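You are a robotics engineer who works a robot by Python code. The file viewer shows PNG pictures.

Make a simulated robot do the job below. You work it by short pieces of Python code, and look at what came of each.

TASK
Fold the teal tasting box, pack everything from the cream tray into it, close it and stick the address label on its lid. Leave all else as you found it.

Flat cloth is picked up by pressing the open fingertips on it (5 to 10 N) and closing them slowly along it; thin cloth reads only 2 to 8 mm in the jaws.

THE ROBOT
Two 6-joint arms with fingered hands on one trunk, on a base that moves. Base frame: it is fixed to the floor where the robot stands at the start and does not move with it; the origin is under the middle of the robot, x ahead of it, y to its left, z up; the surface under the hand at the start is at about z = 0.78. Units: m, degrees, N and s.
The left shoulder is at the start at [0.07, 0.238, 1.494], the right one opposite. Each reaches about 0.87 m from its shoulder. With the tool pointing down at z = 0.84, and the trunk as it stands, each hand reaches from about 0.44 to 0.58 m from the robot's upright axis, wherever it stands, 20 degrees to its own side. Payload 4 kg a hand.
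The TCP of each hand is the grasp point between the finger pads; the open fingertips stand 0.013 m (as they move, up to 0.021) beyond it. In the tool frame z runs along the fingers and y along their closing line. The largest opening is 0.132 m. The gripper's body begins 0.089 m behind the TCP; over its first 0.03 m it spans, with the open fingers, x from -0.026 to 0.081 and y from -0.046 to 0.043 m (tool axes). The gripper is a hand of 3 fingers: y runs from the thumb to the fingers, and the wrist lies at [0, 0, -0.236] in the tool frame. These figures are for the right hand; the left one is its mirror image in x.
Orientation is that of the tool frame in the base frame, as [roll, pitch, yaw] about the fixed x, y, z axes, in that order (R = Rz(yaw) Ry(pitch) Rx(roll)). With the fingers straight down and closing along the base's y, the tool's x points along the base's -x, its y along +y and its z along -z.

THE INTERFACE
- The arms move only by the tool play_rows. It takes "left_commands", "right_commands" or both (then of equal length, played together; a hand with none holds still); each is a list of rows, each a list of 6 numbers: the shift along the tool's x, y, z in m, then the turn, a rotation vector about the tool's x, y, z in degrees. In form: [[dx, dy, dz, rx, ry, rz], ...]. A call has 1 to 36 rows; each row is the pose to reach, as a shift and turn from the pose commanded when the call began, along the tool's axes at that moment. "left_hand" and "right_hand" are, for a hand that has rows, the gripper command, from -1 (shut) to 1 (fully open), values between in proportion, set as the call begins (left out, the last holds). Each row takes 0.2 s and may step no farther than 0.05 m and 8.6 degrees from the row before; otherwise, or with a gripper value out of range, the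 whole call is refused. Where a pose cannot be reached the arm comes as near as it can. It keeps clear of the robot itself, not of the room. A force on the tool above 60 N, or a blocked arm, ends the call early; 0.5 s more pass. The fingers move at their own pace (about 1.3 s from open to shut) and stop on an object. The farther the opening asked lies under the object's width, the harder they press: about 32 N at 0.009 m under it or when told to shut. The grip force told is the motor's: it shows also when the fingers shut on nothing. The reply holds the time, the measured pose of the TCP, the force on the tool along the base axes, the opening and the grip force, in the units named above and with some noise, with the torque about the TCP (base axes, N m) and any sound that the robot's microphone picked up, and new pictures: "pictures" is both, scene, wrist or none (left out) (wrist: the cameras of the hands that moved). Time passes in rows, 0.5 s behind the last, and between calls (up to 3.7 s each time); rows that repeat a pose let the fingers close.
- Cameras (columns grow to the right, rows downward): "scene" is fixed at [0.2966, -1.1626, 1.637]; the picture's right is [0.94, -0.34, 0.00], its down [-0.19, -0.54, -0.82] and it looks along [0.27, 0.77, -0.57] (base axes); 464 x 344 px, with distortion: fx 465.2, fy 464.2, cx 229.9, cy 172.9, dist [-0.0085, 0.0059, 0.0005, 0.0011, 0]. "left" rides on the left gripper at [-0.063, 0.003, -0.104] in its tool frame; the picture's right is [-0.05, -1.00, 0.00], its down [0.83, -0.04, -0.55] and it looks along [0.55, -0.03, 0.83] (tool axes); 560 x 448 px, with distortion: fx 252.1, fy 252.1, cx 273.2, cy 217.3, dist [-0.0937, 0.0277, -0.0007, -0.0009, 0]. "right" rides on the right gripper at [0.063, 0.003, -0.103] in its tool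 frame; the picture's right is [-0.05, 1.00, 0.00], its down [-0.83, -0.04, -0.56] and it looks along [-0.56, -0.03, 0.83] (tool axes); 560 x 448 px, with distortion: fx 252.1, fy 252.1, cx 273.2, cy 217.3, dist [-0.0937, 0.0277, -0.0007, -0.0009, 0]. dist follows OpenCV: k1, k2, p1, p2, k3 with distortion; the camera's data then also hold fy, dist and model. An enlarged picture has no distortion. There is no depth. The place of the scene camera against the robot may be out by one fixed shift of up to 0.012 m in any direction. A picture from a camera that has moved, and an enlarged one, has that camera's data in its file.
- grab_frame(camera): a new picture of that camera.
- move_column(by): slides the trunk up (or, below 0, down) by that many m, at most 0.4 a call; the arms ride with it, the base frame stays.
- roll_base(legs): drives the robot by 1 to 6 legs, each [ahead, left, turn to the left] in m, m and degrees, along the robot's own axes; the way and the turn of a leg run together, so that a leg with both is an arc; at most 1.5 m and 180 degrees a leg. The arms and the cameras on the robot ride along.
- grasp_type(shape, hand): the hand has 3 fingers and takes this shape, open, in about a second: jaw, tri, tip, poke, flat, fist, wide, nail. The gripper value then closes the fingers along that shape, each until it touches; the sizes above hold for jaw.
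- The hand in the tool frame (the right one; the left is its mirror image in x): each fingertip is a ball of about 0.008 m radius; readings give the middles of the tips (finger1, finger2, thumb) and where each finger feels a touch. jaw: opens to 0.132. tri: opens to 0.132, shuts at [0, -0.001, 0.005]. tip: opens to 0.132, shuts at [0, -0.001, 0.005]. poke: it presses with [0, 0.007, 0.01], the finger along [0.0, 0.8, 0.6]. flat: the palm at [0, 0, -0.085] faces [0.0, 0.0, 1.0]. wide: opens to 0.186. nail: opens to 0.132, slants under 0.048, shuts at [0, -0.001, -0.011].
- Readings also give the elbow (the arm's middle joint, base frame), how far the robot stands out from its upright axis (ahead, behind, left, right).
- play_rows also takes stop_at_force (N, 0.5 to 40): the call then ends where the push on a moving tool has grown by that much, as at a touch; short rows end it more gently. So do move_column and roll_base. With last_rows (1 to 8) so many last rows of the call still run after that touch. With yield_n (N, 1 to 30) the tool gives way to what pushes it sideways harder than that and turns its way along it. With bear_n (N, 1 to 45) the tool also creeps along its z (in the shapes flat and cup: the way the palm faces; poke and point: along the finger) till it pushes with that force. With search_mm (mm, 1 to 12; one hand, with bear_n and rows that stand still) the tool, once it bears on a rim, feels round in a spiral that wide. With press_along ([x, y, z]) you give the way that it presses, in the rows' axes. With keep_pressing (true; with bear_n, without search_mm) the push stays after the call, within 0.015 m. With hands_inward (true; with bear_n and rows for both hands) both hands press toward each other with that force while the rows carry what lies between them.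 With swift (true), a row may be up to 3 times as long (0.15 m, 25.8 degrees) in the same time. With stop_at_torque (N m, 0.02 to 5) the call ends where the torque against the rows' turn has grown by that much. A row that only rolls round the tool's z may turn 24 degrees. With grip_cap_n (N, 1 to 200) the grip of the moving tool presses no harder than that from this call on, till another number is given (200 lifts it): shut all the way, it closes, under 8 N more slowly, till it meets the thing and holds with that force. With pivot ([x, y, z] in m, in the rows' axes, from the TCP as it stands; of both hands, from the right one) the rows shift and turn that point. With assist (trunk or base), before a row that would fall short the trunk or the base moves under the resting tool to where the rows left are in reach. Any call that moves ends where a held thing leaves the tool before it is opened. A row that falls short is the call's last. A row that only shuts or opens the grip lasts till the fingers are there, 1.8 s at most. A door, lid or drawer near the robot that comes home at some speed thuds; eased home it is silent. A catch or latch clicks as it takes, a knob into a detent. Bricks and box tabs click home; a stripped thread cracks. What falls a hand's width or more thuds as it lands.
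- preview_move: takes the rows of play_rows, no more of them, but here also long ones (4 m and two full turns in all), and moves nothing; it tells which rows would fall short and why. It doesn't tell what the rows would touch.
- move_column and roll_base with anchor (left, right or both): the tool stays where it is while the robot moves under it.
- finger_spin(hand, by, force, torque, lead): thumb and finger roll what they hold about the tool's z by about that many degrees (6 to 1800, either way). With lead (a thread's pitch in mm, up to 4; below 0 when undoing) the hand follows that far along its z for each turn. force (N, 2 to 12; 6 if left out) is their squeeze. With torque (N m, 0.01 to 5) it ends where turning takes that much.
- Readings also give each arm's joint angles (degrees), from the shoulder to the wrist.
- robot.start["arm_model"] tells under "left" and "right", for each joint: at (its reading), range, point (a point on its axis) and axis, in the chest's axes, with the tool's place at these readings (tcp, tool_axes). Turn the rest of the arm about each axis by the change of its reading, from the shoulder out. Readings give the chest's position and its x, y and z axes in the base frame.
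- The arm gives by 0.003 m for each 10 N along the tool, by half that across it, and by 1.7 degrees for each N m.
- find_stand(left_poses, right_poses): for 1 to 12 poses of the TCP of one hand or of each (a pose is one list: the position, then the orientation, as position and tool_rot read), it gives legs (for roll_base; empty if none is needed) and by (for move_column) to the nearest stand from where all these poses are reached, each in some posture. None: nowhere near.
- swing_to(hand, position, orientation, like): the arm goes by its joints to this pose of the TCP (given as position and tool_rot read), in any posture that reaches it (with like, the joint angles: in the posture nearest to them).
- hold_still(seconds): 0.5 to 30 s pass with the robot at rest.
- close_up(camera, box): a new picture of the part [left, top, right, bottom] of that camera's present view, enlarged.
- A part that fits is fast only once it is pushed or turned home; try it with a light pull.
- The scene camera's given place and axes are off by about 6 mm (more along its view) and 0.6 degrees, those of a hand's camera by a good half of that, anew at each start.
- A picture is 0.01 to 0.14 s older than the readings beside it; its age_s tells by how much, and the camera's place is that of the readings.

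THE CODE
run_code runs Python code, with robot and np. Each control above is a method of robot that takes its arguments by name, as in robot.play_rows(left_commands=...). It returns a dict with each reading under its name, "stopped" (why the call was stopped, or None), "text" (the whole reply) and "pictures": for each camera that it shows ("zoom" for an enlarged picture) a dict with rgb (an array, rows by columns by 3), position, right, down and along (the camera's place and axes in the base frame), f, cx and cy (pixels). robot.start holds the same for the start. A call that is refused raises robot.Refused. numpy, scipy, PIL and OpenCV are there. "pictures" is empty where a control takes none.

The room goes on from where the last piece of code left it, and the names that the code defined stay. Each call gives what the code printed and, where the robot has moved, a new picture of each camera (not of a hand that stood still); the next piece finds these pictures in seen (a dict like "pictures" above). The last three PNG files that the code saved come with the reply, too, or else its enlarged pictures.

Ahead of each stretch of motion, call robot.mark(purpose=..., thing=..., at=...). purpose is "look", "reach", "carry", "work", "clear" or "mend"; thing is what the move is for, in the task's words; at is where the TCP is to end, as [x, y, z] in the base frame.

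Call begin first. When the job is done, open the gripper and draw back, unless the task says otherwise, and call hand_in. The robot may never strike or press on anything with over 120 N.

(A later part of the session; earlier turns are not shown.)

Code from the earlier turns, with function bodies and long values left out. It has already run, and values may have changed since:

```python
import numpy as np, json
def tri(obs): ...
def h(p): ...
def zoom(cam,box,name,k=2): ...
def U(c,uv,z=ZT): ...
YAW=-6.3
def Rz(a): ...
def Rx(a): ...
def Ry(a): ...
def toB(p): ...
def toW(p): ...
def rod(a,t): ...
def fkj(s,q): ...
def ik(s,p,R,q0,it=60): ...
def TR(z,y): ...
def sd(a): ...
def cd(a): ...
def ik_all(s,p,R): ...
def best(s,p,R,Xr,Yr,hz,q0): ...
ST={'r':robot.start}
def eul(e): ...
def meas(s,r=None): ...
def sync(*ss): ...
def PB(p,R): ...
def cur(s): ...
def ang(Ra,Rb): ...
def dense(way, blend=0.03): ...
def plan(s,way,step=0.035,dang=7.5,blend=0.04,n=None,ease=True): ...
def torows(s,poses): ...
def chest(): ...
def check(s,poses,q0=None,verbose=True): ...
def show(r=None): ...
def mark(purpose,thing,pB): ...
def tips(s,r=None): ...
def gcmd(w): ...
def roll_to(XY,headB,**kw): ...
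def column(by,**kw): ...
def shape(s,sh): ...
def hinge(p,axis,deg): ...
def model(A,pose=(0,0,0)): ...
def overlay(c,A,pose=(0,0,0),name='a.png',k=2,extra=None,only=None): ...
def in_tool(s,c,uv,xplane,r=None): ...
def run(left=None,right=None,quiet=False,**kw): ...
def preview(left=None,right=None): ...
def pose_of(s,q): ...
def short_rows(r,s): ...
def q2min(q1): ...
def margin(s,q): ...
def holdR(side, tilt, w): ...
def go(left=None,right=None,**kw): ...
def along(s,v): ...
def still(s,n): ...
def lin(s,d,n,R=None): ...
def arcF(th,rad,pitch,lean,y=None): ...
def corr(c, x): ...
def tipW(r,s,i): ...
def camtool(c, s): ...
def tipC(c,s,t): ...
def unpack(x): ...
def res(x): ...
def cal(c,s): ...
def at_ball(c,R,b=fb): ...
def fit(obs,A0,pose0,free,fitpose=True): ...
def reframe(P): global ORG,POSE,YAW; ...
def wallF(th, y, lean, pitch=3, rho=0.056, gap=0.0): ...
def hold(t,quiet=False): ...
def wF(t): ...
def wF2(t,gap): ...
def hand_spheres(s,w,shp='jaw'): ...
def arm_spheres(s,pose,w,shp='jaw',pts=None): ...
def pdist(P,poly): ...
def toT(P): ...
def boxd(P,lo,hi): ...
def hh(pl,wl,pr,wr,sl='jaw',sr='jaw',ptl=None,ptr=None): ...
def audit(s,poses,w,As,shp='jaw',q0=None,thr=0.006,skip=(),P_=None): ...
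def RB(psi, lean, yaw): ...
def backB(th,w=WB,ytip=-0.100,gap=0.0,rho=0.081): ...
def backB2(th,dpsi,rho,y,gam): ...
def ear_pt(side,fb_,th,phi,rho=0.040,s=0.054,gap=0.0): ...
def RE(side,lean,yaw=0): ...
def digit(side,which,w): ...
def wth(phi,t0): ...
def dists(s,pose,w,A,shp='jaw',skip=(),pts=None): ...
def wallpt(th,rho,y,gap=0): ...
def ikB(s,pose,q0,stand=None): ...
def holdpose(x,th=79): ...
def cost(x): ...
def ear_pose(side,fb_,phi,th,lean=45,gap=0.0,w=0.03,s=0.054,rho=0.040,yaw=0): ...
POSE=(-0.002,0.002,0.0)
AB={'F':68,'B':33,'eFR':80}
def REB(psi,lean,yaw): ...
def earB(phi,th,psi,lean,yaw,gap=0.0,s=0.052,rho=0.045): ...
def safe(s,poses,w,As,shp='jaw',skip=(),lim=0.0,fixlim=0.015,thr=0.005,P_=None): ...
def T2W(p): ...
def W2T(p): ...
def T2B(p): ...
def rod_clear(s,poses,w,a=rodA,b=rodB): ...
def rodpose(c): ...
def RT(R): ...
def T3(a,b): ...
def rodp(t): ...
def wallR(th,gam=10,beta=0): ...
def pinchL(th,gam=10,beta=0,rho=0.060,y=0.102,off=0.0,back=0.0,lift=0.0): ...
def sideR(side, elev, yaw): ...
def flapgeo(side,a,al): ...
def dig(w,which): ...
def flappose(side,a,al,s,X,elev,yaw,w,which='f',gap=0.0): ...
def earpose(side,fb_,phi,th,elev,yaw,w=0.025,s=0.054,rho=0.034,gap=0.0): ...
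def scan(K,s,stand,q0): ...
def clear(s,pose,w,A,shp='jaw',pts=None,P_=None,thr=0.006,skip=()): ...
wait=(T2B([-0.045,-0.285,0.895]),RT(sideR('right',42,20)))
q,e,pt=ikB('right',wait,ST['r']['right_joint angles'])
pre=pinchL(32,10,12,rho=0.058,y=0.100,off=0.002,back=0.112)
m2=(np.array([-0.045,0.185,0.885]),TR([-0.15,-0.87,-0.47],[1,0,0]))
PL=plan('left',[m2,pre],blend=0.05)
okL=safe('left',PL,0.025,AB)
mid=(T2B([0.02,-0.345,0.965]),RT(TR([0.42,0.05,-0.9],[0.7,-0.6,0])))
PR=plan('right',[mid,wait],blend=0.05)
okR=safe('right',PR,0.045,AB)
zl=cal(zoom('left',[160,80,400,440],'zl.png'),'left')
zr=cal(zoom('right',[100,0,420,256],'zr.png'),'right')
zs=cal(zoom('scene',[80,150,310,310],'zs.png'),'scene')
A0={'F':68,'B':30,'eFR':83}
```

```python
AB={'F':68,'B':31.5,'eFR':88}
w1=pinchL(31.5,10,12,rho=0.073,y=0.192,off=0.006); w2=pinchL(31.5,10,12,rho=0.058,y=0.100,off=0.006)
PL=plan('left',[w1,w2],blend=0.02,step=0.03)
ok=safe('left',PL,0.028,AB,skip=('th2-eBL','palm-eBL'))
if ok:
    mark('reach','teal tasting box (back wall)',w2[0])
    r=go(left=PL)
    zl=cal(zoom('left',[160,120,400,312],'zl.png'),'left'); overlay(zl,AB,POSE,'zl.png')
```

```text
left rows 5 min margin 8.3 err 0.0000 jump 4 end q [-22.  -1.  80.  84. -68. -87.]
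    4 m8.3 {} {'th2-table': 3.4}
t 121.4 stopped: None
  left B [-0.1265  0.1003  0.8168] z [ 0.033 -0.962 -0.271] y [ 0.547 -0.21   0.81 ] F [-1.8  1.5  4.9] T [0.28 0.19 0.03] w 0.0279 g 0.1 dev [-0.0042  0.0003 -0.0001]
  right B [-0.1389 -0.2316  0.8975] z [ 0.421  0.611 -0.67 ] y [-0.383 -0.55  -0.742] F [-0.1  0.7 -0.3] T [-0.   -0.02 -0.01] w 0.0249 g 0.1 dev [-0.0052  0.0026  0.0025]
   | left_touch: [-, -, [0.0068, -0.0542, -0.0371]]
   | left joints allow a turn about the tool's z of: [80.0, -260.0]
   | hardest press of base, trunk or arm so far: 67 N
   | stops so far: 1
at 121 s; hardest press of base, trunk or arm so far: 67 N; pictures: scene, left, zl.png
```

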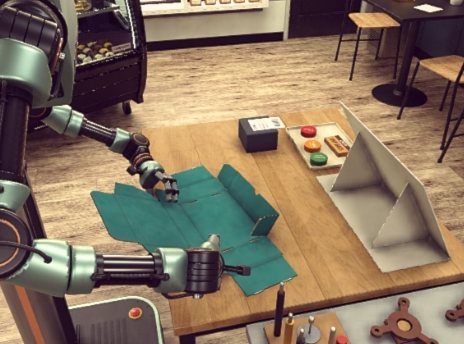

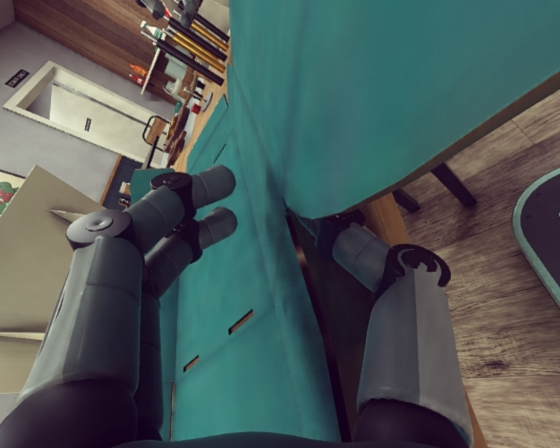

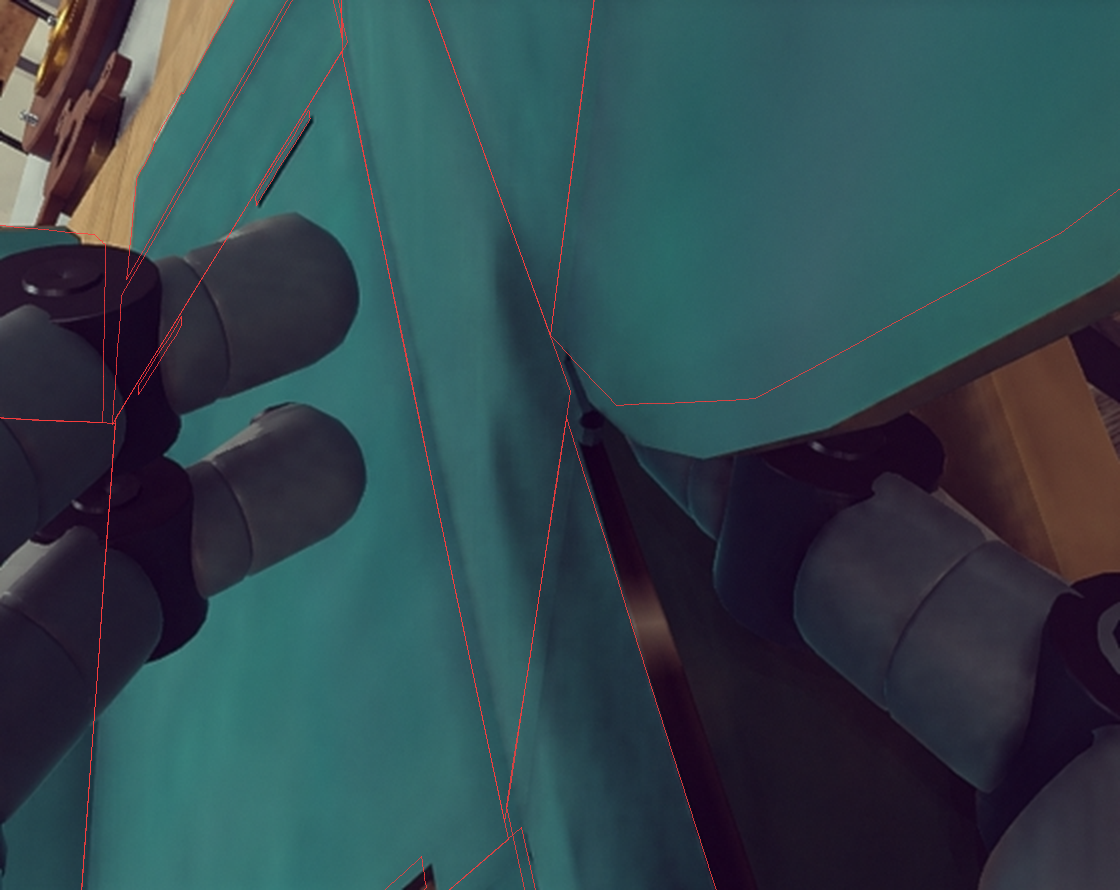

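```python
sync('left')
t1=pinchL(37,10,10,rho=0.058,y=0.100)
PL=plan('left',[t1],n=2,ease=False)+[t1]
mark('work','teal tasting box (back wall)',t1[0])
r=go(left=PL,left_hand=-1)
print(tips('left').round(4))
zl=cal(zoom('left',[160,120,400,312],'zl.png'),'left'); overlay(zl,{'F':68,'B':37,'eFR':88},POSE,'zl.png')
```

```text
t 122.4 stopped: None
  left B [-0.1201  0.1004  0.8173] z [ 0.033 -0.971 -0.236] y [ 0.614 -0.166  0.772] F [0.4 0.5 0.1] T [-0.01  0.   -0.01] w 0.0037 g 0.1 dev [0.0022 0.0004 0.0009]
  right B [-0.1382 -0.2333  0.8969] z [ 0.42   0.611 -0.67 ] y [-0.384 -0.55  -0.742] F [-0.1 -0.6 -0.6] T [-0.02  0.02 -0.02] w 0.0249 g 0.0 dev [-0.0045  0.001   0.0019]
   | left joints allow a turn about the tool's z of: [80.0, -250.0]
   | hardest press of base, trunk or arm so far: 67 N
   | stops so far: 1
[[-0.1236  0.0916  0.8316]
 [-0.1047  0.0946  0.8167]
 [-0.1267  0.0984  0.8079]]
at 123 s; hardest press of base, trunk or arm so far: 67 N; pictures: scene, left, zl.png
```

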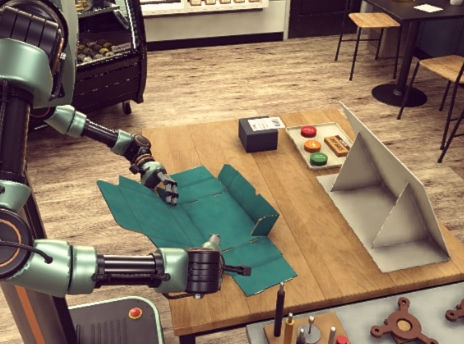

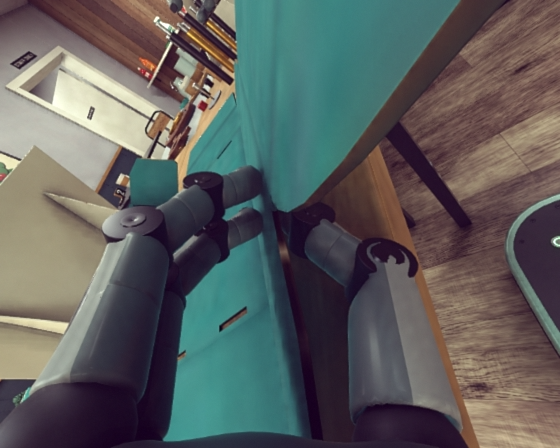

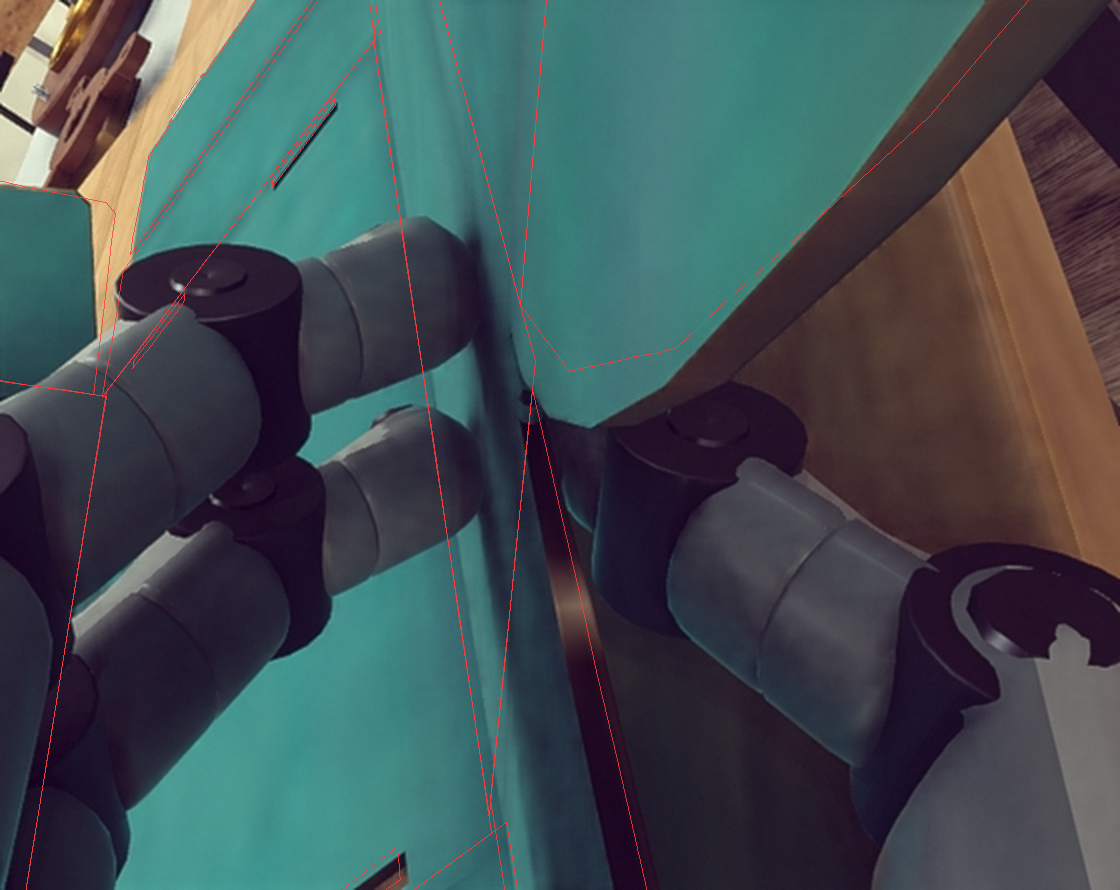

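```python
K=[pinchL(t,10,np.interp(t,[37,60,86],[10,5,0]),rho=0.058,y=0.100,lift=0.0005) for t in (41,47,53,60)]
K=[(p-[0.002,0,0],R) for p,R in K]
mark('work','teal tasting box (back wall)',K[-1][0])
if safe('left',K,0.003,None):
    r=go(left=K)
    print(ST['r']['left_fingertips'])
    zs=cal(zoom('scene',[80,110,310,300],'zs.png'),'scene'); overlay(zs,{'F':68,'B':60,'eFR':88},POSE,'zs.png')
```

```text
left rows 4 min margin 8.7 err 0.0000 jump 7 end q [-19.   1.  77.  89. -71. -59.]
t 123.8 stopped: None
  left B [-0.1034  0.0986  0.8311] z [ 0.016 -0.982 -0.19 ] y [ 0.868 -0.081  0.49 ] F [-0.6  0.3 -1. ] T [-0.01 -0.06 -0.01] w 0.0001 g 31.9 dev [ 0.0036 -0.0014 -0.0011]
  right B [-0.138  -0.2332  0.8968] z [ 0.421  0.611 -0.67 ] y [-0.383 -0.55  -0.742] F [ 0.1 -1.3 -0.1] T [ 0.02 -0.01 -0.02] w 0.0249 g 0.0 dev [-0.0043  0.0011  0.0018]
   | left_touch: [[-0.0121, 0.0017, 0.0044], [0.011, 0.0014, 0.0046], [0.0002, -0.0011, 0.0028]]
   | left joints allow a turn about the tool's z of: [110.0, -230.0]
   | hardest press of base, trunk or arm so far: 67 N
   | stops so far: 1
[[-0.0118, 0.0071, 0.0042], [0.012, 0.007, 0.0054], [0.0004, -0.0064, 0.003]]
at 124 s; hardest press of base, trunk or arm so far: 67 N; pictures: scene, left, zs.png
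```

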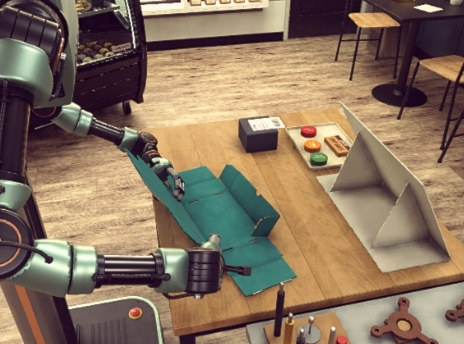

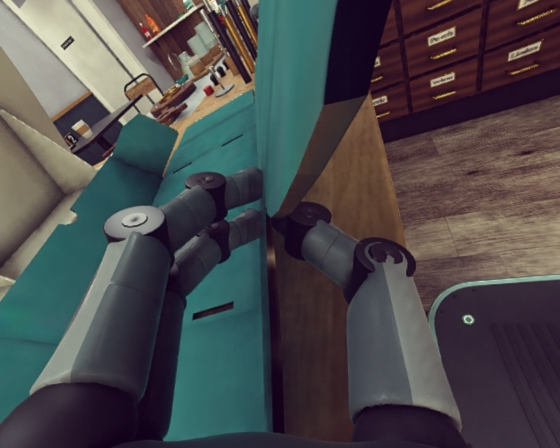

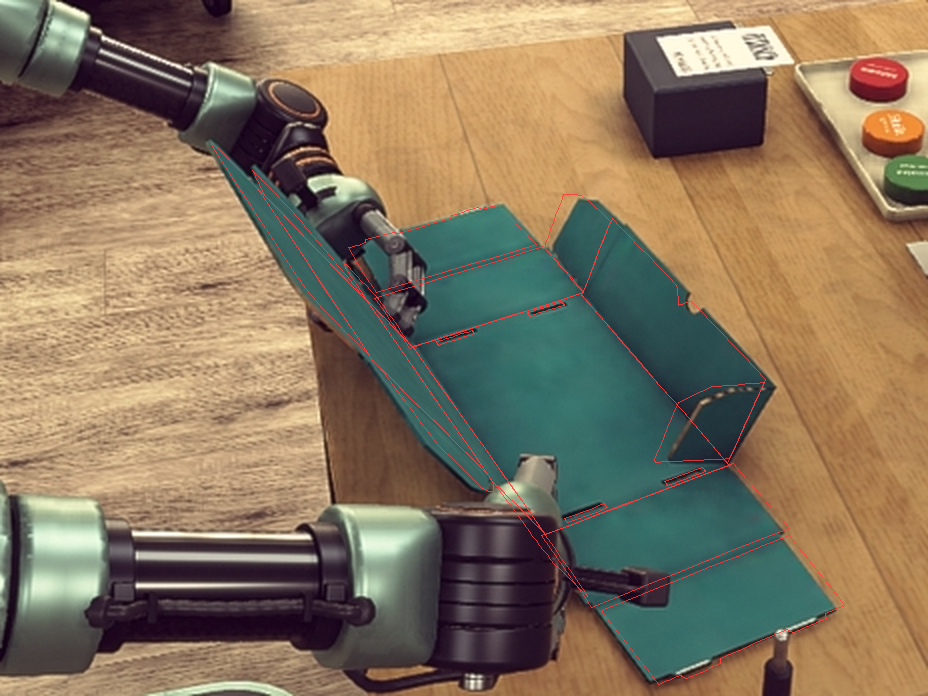

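```python
def relpose(ps,P): return np.array([P[0],P[1],0])+Rz(P[2])@ps[0],Rz(P[2])@ps[1]
tgt=T2B([0.0,-0.012,0]); PT=np.array([tgt[0],tgt[1],-6.3-YAW]); print(PT)
K=[]
for t,f_ in ((66,0),(73,0.04),(79,0.15),(84,0.35),(86,0.6),(86,0.85),(86,1.0)):
    p,R=pinchL(t,10,np.interp(t,[37,60,86],[10,5,0]),rho=0.058,y=0.100,lift=0.002 if f_<1 else 0.001)
    K.append(relpose((p-[0.004,0,0],R),PT*f_))
q,e,pt=ikB('right',cur('right'),ST['r']['right_joint angles'])
for t,f_ in ((73,0.04),(84,0.35),(86,1)): print(clear('right',cur('right'),0.025,{'F':65,'B':t,'eFR':80},pts=pt,P_=tuple(PT*f_),thr=0.04))
mark('work','teal tasting box (back wall)',K[-1][0])
if safe('left',K,0.003,None):
    r=go(left=K)
    reframe(PT)
    AB={'F':65,'B':86,'eFR':80}
    zs=cal(zoom('scene',[110,90,330,310],'zs.png'),'scene'); overlay(zs,AB,POSE,'zs.png')
    zr=cal(zoom('right',[60,0,420,288],'zr.png'),'right'); overlay(zr,AB,POSE,'zr.png')
```

```text
[ -0.02092628   0.01837564 -14.70289037]
{}
{}
{}
left rows 7 min margin 9.8 err 0.0000 jump 7 end q [ -6.   7.  66.  88. -87. -33.]
t 125.6 stopped: None
  left B [-0.0737  0.1366  0.8408] z [-0.232 -0.958 -0.171] y [ 0.966 -0.248  0.076] F [ 0.  -0.6 -0.7] T [-0.01 -0.07  0.  ] w 0.0001 g 32.0 dev [0.0031 0.0002 0.0004]
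  right B [-0.1377 -0.2331  0.8967] z [ 0.421  0.611 -0.67 ] y [-0.383 -0.55  -0.742] F [ 0.3 -0.2  1.1] T [ 0.01  0.01 -0.01] w 0.0249 g 0.1 dev [-0.004   0.0011  0.0017]
   | left_touch: [[-0.0117, 0.0022, 0.0048], [0.0119, 0.0018, 0.0048], [-0.0002, -0.0011, 0.0028]]
   | left joints allow a turn about the tool's z of: [130.0, -200.0]
   | hardest press of base, trunk or arm so far: 67 N
   | stops so far: 1
frame [ 0.5857 -0.2069  0.    ] -6.3 robot at [-0.409  0.036  1.38 ]
at 126 s; hardest press of base, trunk or arm so far: 67 N; pictures: scene, left, zs.png, zr.png
```

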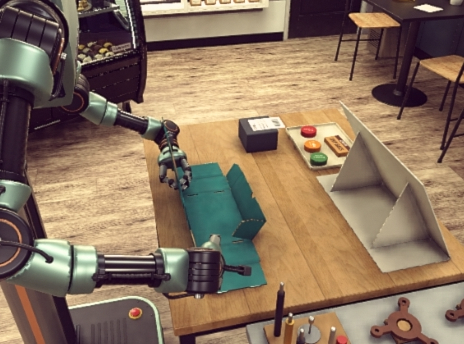

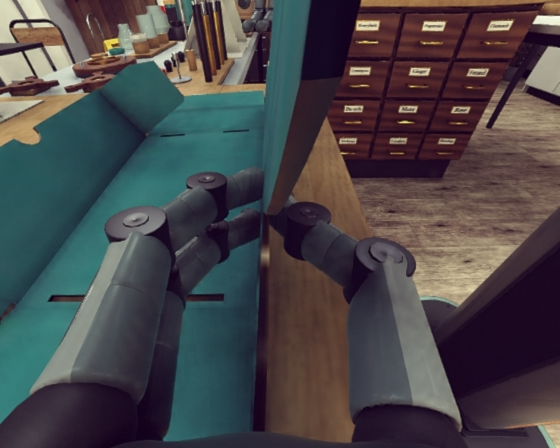

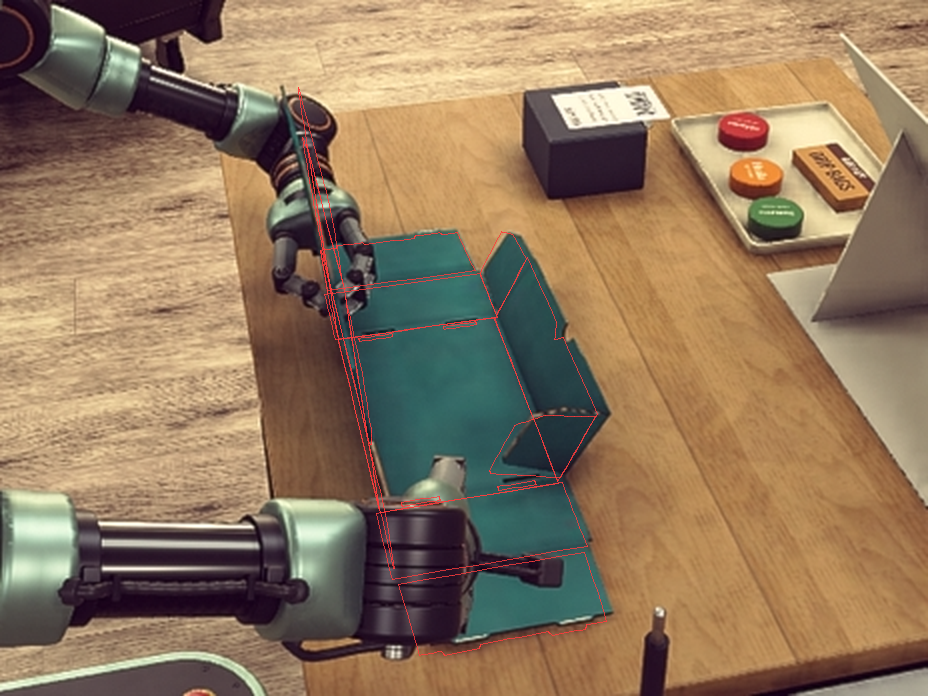

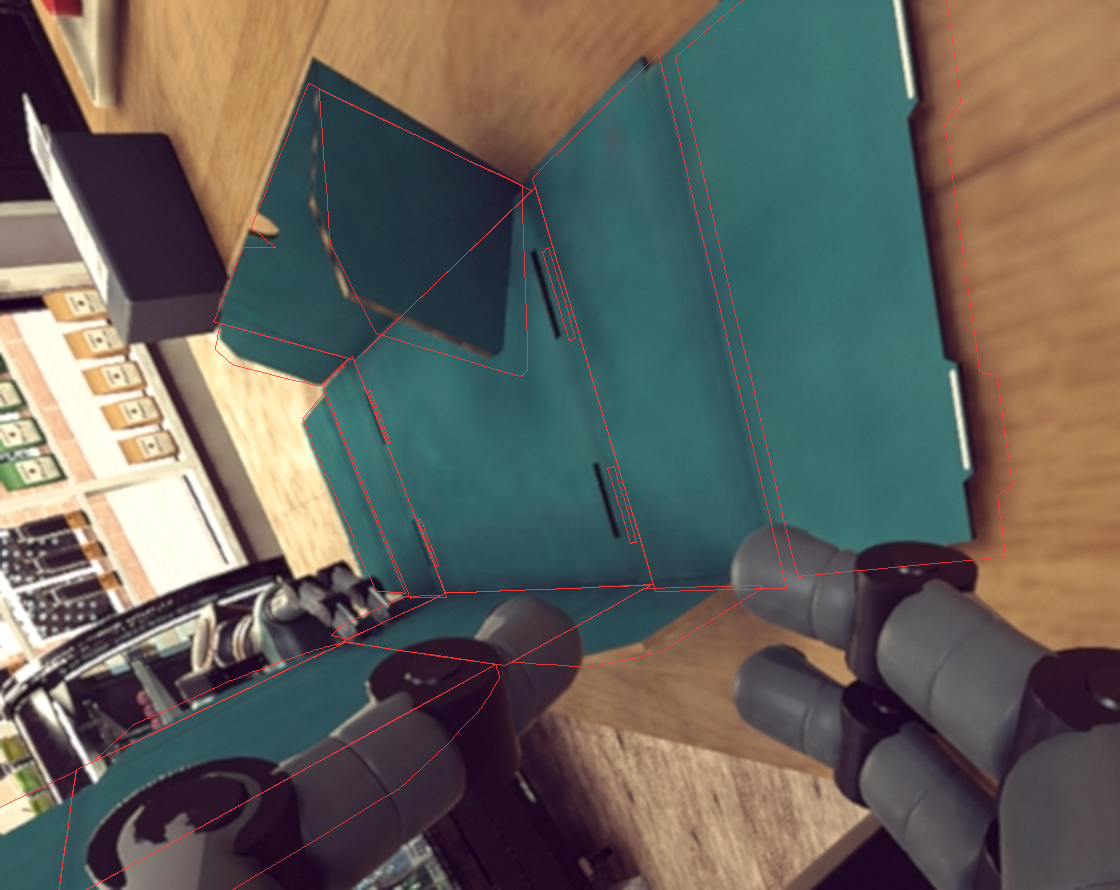

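```python
obs=[(zr,h((532,251)),'slotR0',1),(zr,h((555,338)),'slotR0',0),(zr,h((594,464)),'slotR1',0),(zr,h((615,538)),'slotR1',1),(zr,h((970,538)),'iR',10),(zr,h((645,58)),'oR',1),(zr,h((314,59)),'F',5),(zr,h((347,297)),'eFR',3),(zr,h((493,354)),'eFR',2)]
obs2=[(zs,h((613,612)),'iR',1),(zs,h((457,231)),'iL',1),(zs,h((611,410)),'F',5),(zs,h((528,257)),'F',1),(zs,h((504,461)),'eFR',2),(zs,h((519,423)),'eFR',3),(zs,h((593,541)),'oR',1)]
A1,P1=fit(obs,AB,(0,0,0),['F','eFR']); A2,P2=fit(obs2,AB,(0,0,0),['F','eFR']); A3,P3=fit(obs+obs2,AB,(0,0,0),['F','eFR'])
zl=cal(zoom('left',[0,20,400,340],'zl.png'),'left'); overlay(zl,A3,P3,'zl.png')
```

```text
pose [ 0.0036  0.0078 -0.1256] {'F': 58.7, 'eFR': 76.3} err mm [0.8 0.7 0.6 1.3 2.8 1.7 3.8 1.3 0.8]
pose [0.0041 0.0031 0.9183] {'F': 62.9, 'eFR': 79.7} err mm [3.  1.  4.5 3.6 6.  5.4 0.9]
pose [0.0026 0.0059 0.6056] {'F': 60.4, 'eFR': 77.1} err mm [1.  1.6 1.9 2.7 3.3 2.6 4.6 0.9 2.1 1.5 2.2 4.5 5.  5.1 7.8 2.6]
at 126 s; hardest press of base, trunk or arm so far: 67 N; pictures: zl.png
```

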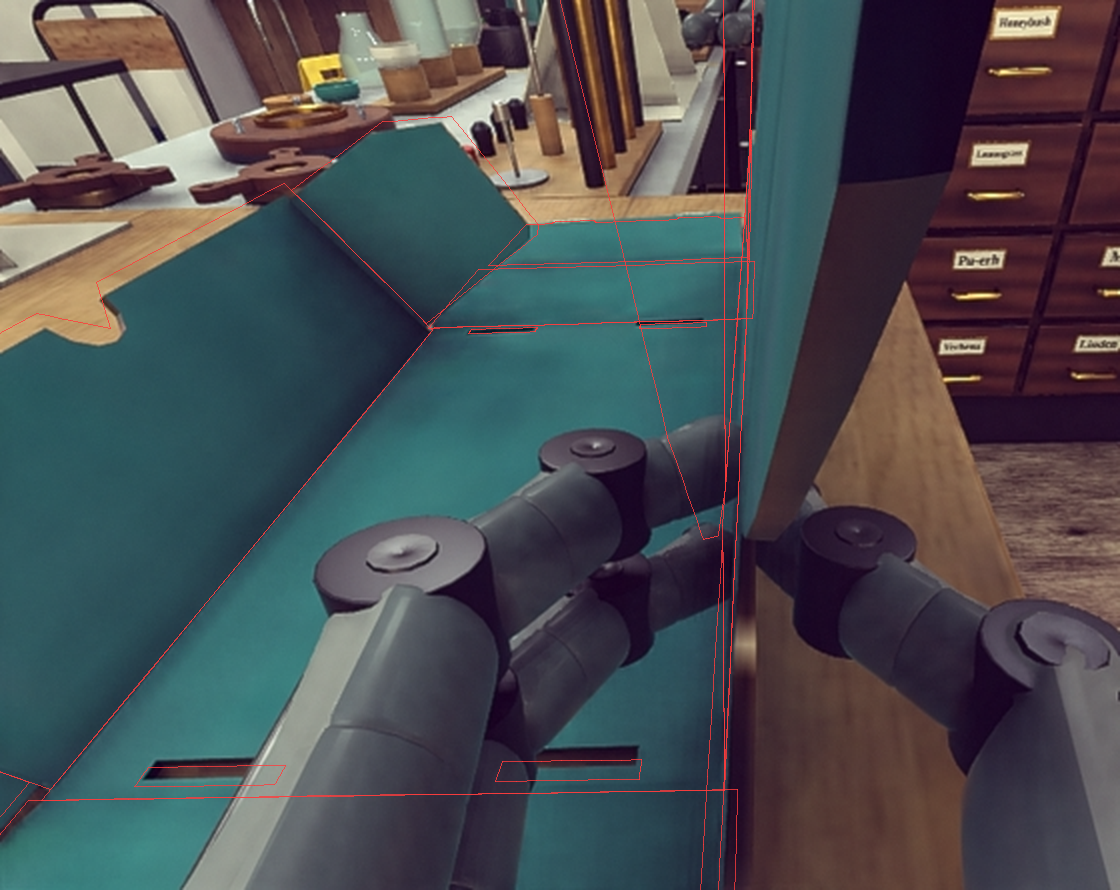

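```python
reframe((0.0025,0.005,0.5))
AB={'F':60,'B':86,'eFR':77}
mark('work','teal tasting box (hold the back wall down)',cur('left')[0])
r=run(left=still('left',3),bear_n=24,press_along=along('left',[0,0,-1]),keep_pressing=True)
def EP(phi,gap=0.0): return earpose('right','B',phi,86,np.interp(phi,[0,90,165],[35,38,46]),np.interp(phi,[0,90,165],[18,8,-8]),w=0.025,s=np.interp(phi,[0,90,165],[0.046,0.052,0.058]),rho=0.036,gap=gap)
p,R=EP(0,0.009); pre0=(p+[0,-0.04,0.01],R)
app=plan('right',[pre0,EP(0,0.006)],blend=0.03)
phis=[12,28,45,62,80,98,116,133,148,160,165]
st_=[EP(f) for f in phis]
As=[AB]*len(app)+[dict(AB,eBR=f) for f in phis]
ok=safe('right',app+st_,0.025,As,skip=('tip-eBR','0-eBR'),thr=0.008); print(ok,len(app))
```

```text
frame [ 0.5887 -0.2022  0.    ] -5.8 robot at [-0.412  0.034  1.38 ]
t 126.7 stopped: None
  left B [-0.0824  0.0962  0.8355] z [ 0.008 -0.988 -0.155] y [ 0.996 -0.005  0.085] F [-3.2  3.  22.9] T [-0.04 -0.04  0.07] w 0.0001 g 31.8 dev [0. 0. 0.]
  right B [-0.0575 -0.2751  0.8972] z [ 0.261  0.696 -0.669] y [-0.235 -0.626 -0.743] F [-0.2 -0.5  0.6] T [-0.04  0.01  0.  ] w 0.0249 g 0.1 dev [-0.0076  0.0025  0.0022]
   | left_mean force: [-1.46, 2.49, 13.83]
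   | left_still pressing with: 24
   | left_touch: [[-0.01, 0.0017, 0.0044], [0.0122, 0.0025, 0.0051], [0.0003, -0.0005, 0.0027]]
   | right_mean force: [-0.1, -0.12, 0.04]
   | left joints allow a turn about the tool's z of: [130.0, -210.0]
   | hardest press of base, trunk or arm so far: 67 N
   | stops so far: 1
right rows 17 min margin 13.6 err 0.0000 jump 6 end q [ -3.   4.  86.  48. -91.  79.]
    6 m34.1 {} {'th1-eBR': 5.3}
    14 m16.5 {} {'abox-dR': 7.2}
   BAD 15 m14.4 {} {'th1-eBR': 7.2, 'abox-dR': -0.3}
   BAD 16 m13.6 {} {'abox-dR': -2.3}
False 6
at 127 s; hardest press of base, trunk or arm so far: 67 N; pictures: scene, left
```

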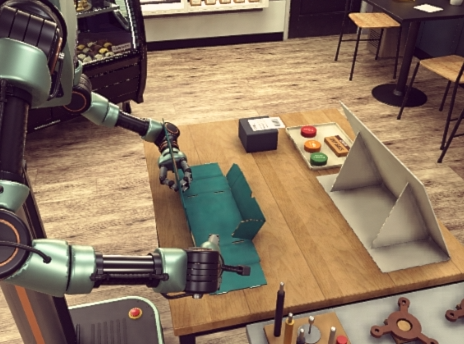

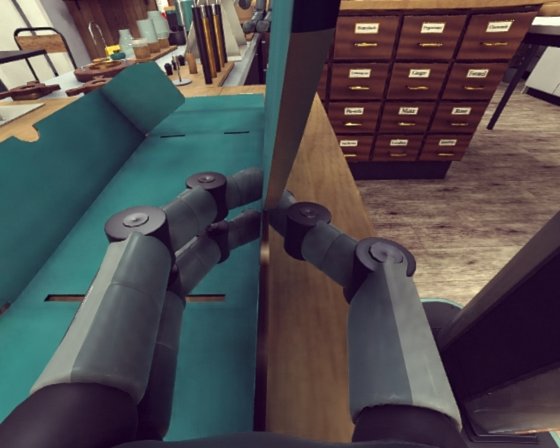

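```python
sync('right')
def EP(phi,gap=0.0): return earpose('right','B',phi,86,np.interp(phi,[0,90,165],[35,38,40]),np.interp(phi,[0,90,165],[18,6,-13]),w=0.025,s=np.interp(phi,[0,90,165],[0.048,0.053,0.058]),rho=0.036,gap=gap)
p,R=EP(0,0.009); pre0=(p+[0,-0.04,0.01],R)
app=plan('right',[pre0,EP(0,0.006)],blend=0.03)
phis=[12,28,45,62,80,98,116,133,147,157,162]
st_=[EP(f) for f in phis]
As=[AB]*len(app)+[dict(AB,eBR=f) for f in phis]
ok=safe('right',app+st_,0.025,As,skip=('tip-eBR','0-eBR'),thr=0.008); print(ok,len(app))
if ok:
    mark('work','teal tasting box (back-right ear)',st_[-1][0])
    r=go(right=app+st_)
    zs=cal(zoom('scene',[130,130,310,310],'zs.png'),'scene'); overlay(zs,dict(AB,eBR=162),POSE,'zs.png')
```

```text
right rows 17 min margin 15.5 err 0.0000 jump 5 end q [  1.   6.  78.  54. -93.  73.]
    6 m34.3 {} {'th1-eBR': 5.3}
    15 m16.2 {} {'cam-eFR': 7.3}
    16 m15.5 {} {'cam-eFR': 5.7}
True 6
t 130.6 stopped: None
  left B [-0.0769  0.0962  0.8335] z [ 0.023 -0.987 -0.159] y [0.996 0.008 0.093] F [ 2.   1.2 24. ] T [ 0.11 -0.24  0.35] w 0.0001 g 32.1 dev [ 0.0054 -0.0001 -0.002 ]
  right B [-0.0432 -0.071   0.8252] z [-0.16   0.755 -0.636] y [ 0.136 -0.621 -0.772] F [-0.8 -1.6  0.1] T [ 0.2  -0.06 -0.08] w 0.0259 g 0.2 dev [ 0.0024 -0.0019  0.0027]
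   | left_still pressing with: 24
   | left_touch: [[-0.0096, 0.0023, 0.0073], [0.0138, 0.0051, 0.0094], [0.0001, -0.0017, 0.0019]]
   | right joints allow a turn about the tool's z of: [100.0, -240.0]
   | hardest press of base, trunk or arm so far: 67 N
   | stops so far: 1
at 131 s; hardest press of base, trunk or arm so far: 67 N; pictures: scene, right, left, zs.png
```

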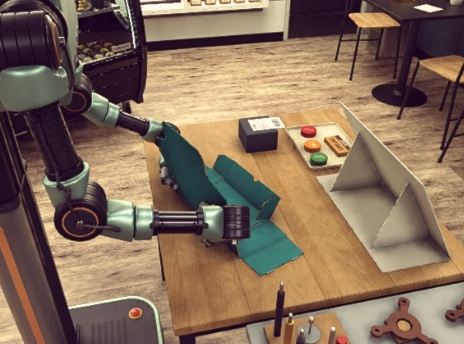

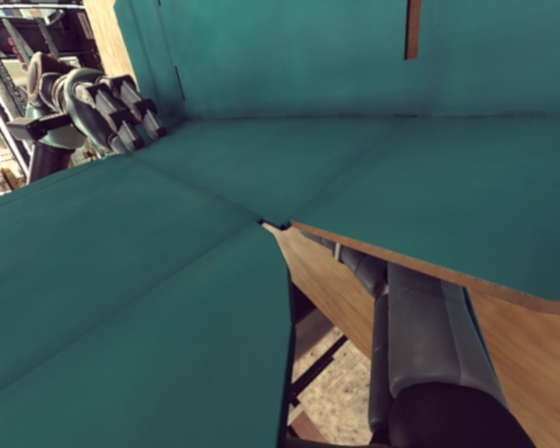

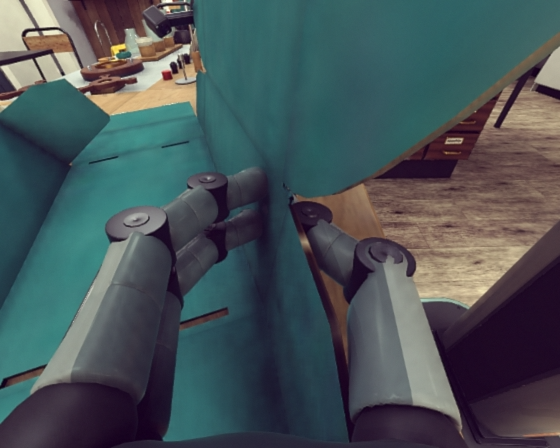

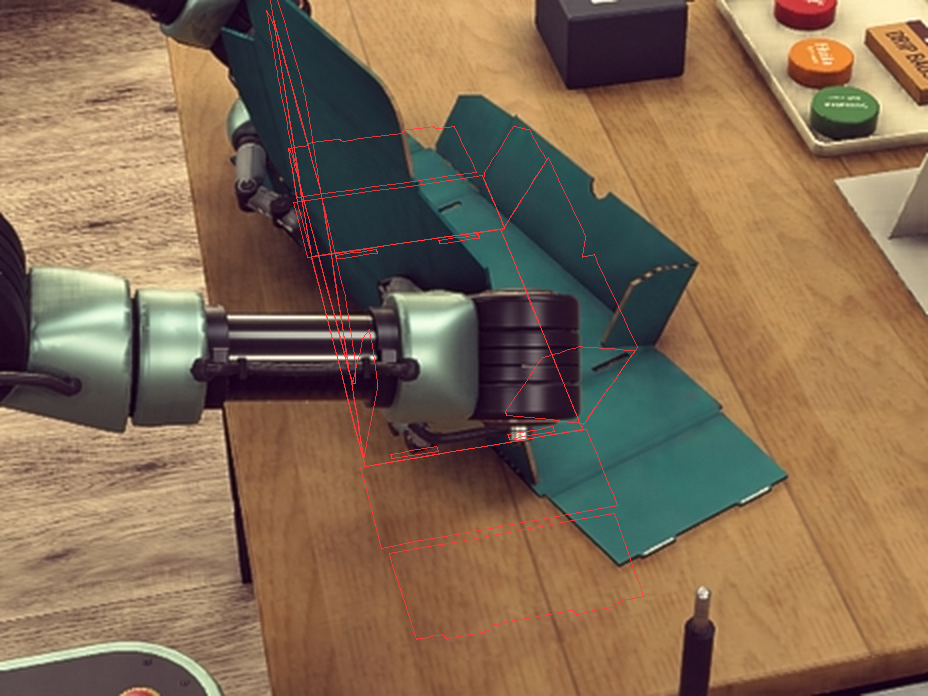

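```python
r=hold(0.5)
zs=cal(zoom('scene',[130,110,310,290],'zs.png'),'scene')
zl=cal(zoom('left',[0,0,400,320],'zl.png'),'left')
zr=cal(zoom('right',[200,0,560,320],'zr.png'),'right')
```

```text
t 131.1 stopped: None
  left B [-0.0769  0.0962  0.8335] z [ 0.021 -0.987 -0.16 ] y [0.996 0.006 0.094] F [ 2.5  2.  23.7] T [ 0.16 -0.27  0.38] w 0.0001 g 32.1 dev [ 0.0054 -0.0001 -0.002 ]
  right B [-0.0433 -0.0711  0.8251] z [-0.159  0.754 -0.637] y [ 0.134 -0.623 -0.771] F [-1.1 -0.7  0.3] T [ 0.09 -0.09 -0.08] w 0.0255 g 0.1 dev [ 0.0024 -0.002   0.0026]
   | left_mean force: [2.45, 1.21, 24.4]
   | left_still pressing with: 24
   | left_touch: [[-0.0106, 0.0023, 0.0061], [0.0144, 0.0051, 0.0092], [0.0, -0.0019, 0.0025]]
   | right_mean force: [-1.09, -1.12, -0.17]
   | hardest press of base, trunk or arm so far: 67 N
   | stops so far: 1
at 131 s; hardest press of base, trunk or arm so far: 67 N; pictures: scene, zs.png, zl.png, zr.png
```

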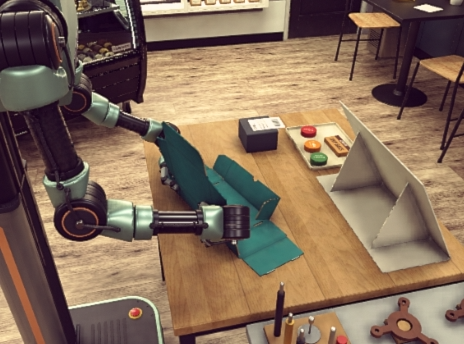

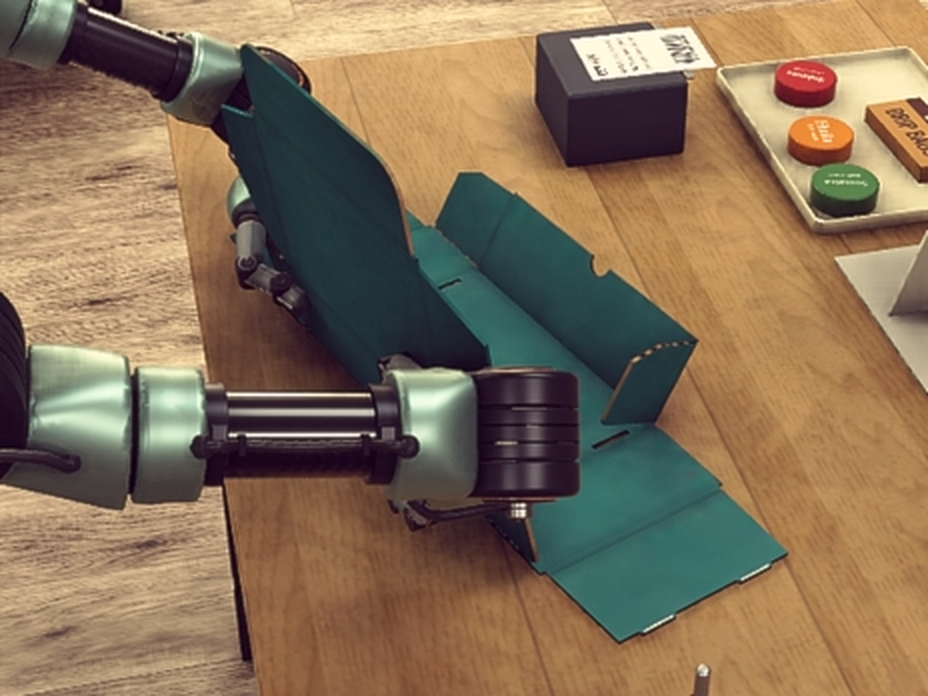

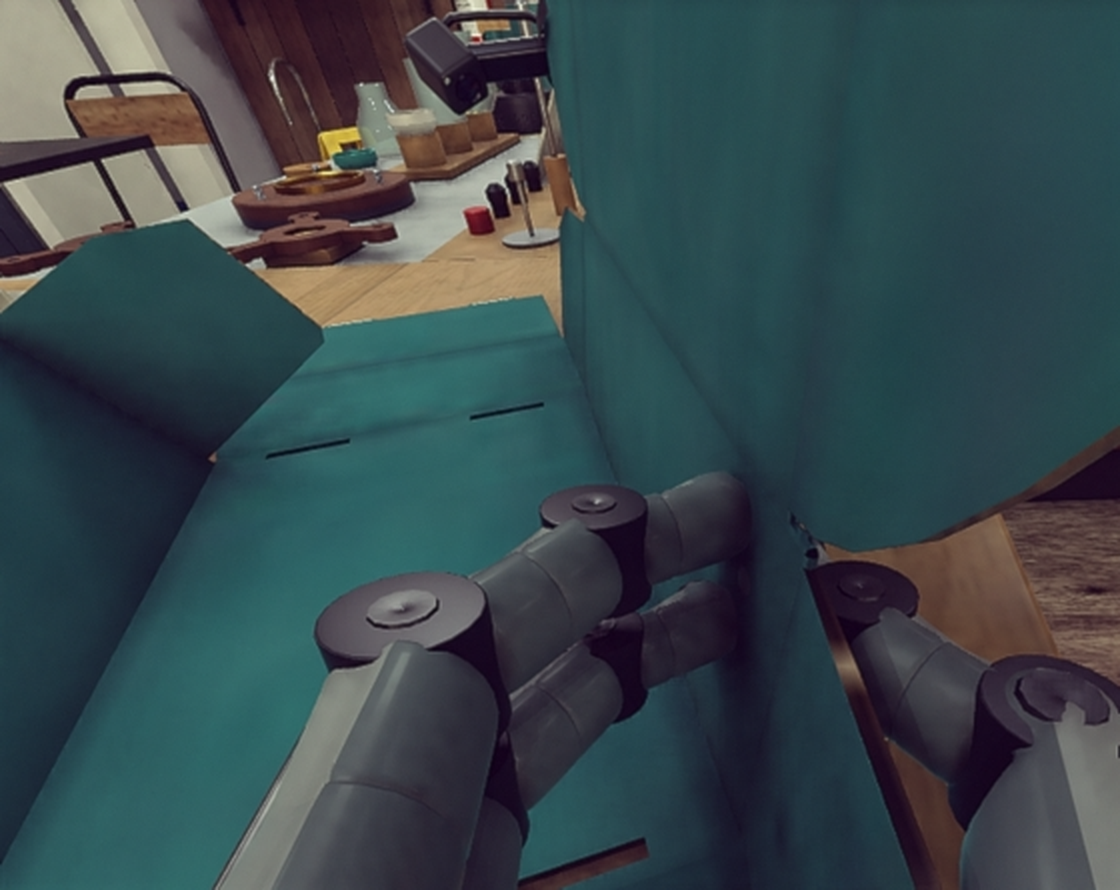

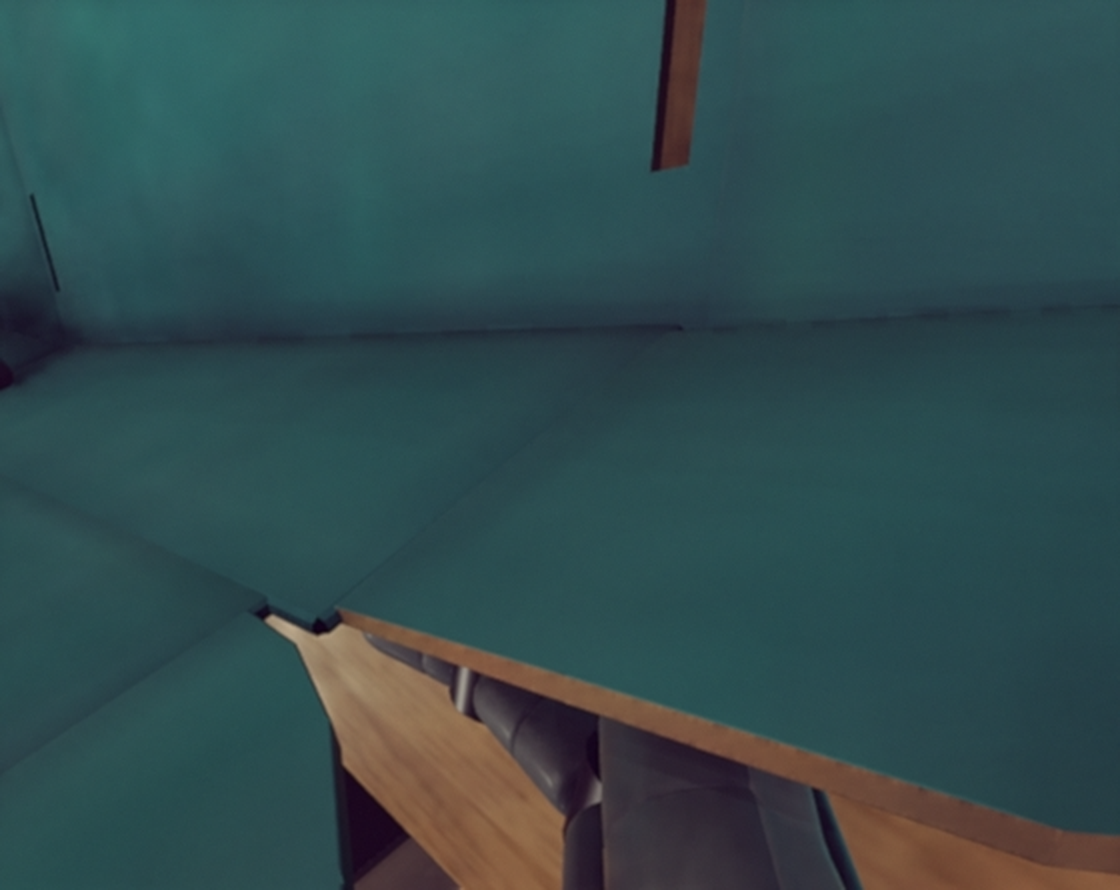

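```python
obs=[(zs,h(a),n,i) for a,n,i in [((789,555),'iR',1),((619,641),'iR',10),((724,489),'oR',1),((541,575),'oR',2),((698,342),'F',5),((516,193),'F',1),((603,421),'eFR',2),((633,361),'eFR',3),((537,560),'eBR',2),((246,45),'T',3),((411,255),'T',7),((488,347),'dR',5)]]
obs+=[(zr,h(a),n,i) for a,n,i in [((652,170),'slotR1',1),((690,165),'slotR1',2),((320,625),'B',2),((262,605),'lid',3),((1055,835),'eBR',4)]]
obs+=[(zl,h(a),n,i) for a,n,i in [((267,457),'slotR0',1),((350,440),'slotR0',0),((471,417),'slotR1',0),((543,405),'slotR1',1),((543,296),'iR',10),((645,840),'slotL1',1),((190,221),'eFR',3),((322,330),'eFR',2)]]
A1,P1=fit(obs,dict(AB,eBR=5,lid=0,dR=0),np.array((0.03,0.03,20.)),['F','eFR','B','eBR','lid','dR'])
overlay(zr,A1,P1,'zr.png'); overlay(zs,A1,P1,'zs.png')
q,e,pt=ikB('right',cur('right'),ST['r']['right_joint angles'])
sync('right'); print(clear('right',cur('right'),0.025,A1,pts=pt,P_=P1,thr=0.008))
```

```text
pose [ 0.0374  0.0353 20.1714] {'F': 59.7, 'eFR': 78.1, 'B': 76.5, 'eBR': 1.2, 'lid': 4.9, 'dR': 5.5} err mm [1.  2.1 3.8 2.1 3.4 2.2 0.9 0.3 0.7 1.1 1.3 2.3 3.1 3.2 0.8 0.3 3.3 0.7 1.  0.9 0.9 1.8 0.4 3.1 3.1]
{'th1-lid': 5.0, 'th2-lid': 2.9, 'th2-dR': 5.2, 'palm-dR': -3.8, 'body-dR': -5.0, 'cam-dR': 4.1}
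at 131 s; hardest press of base, trunk or arm so far: 67 N; pictures: zr.png, zs.png
```

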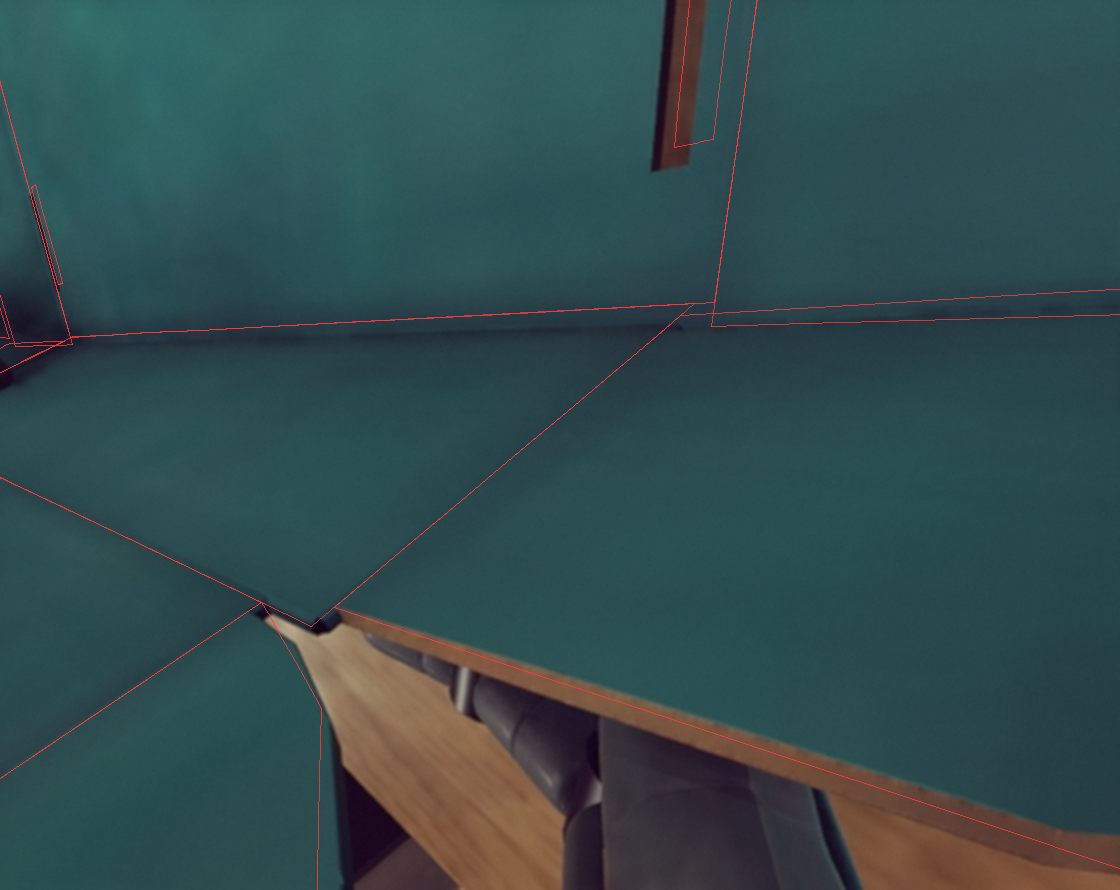

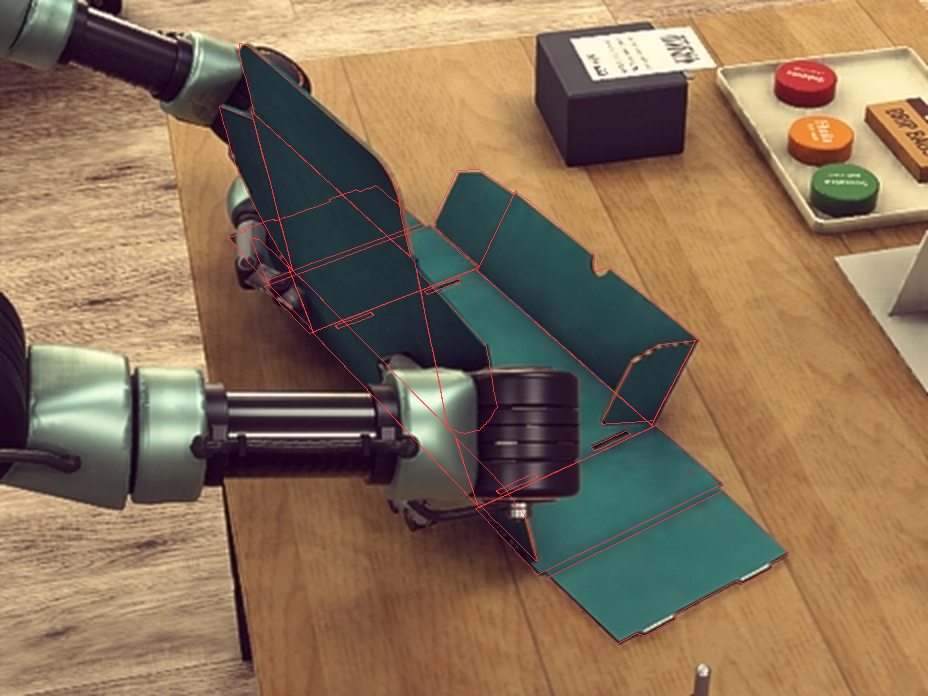

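```python
z1=cal(zoom('scene',[210,228,270,273],'z1.png'),'scene')
z2=cal(zoom('right',[380,60,560,200],'z2.png'),'right')
z3=cal(zoom('left',[200,280,360,448],'z3.png'),'left')
```

```text
at 131 s; hardest press of base, trunk or arm so far: 67 N; pictures: z1.png, z2.png, z3.png
```

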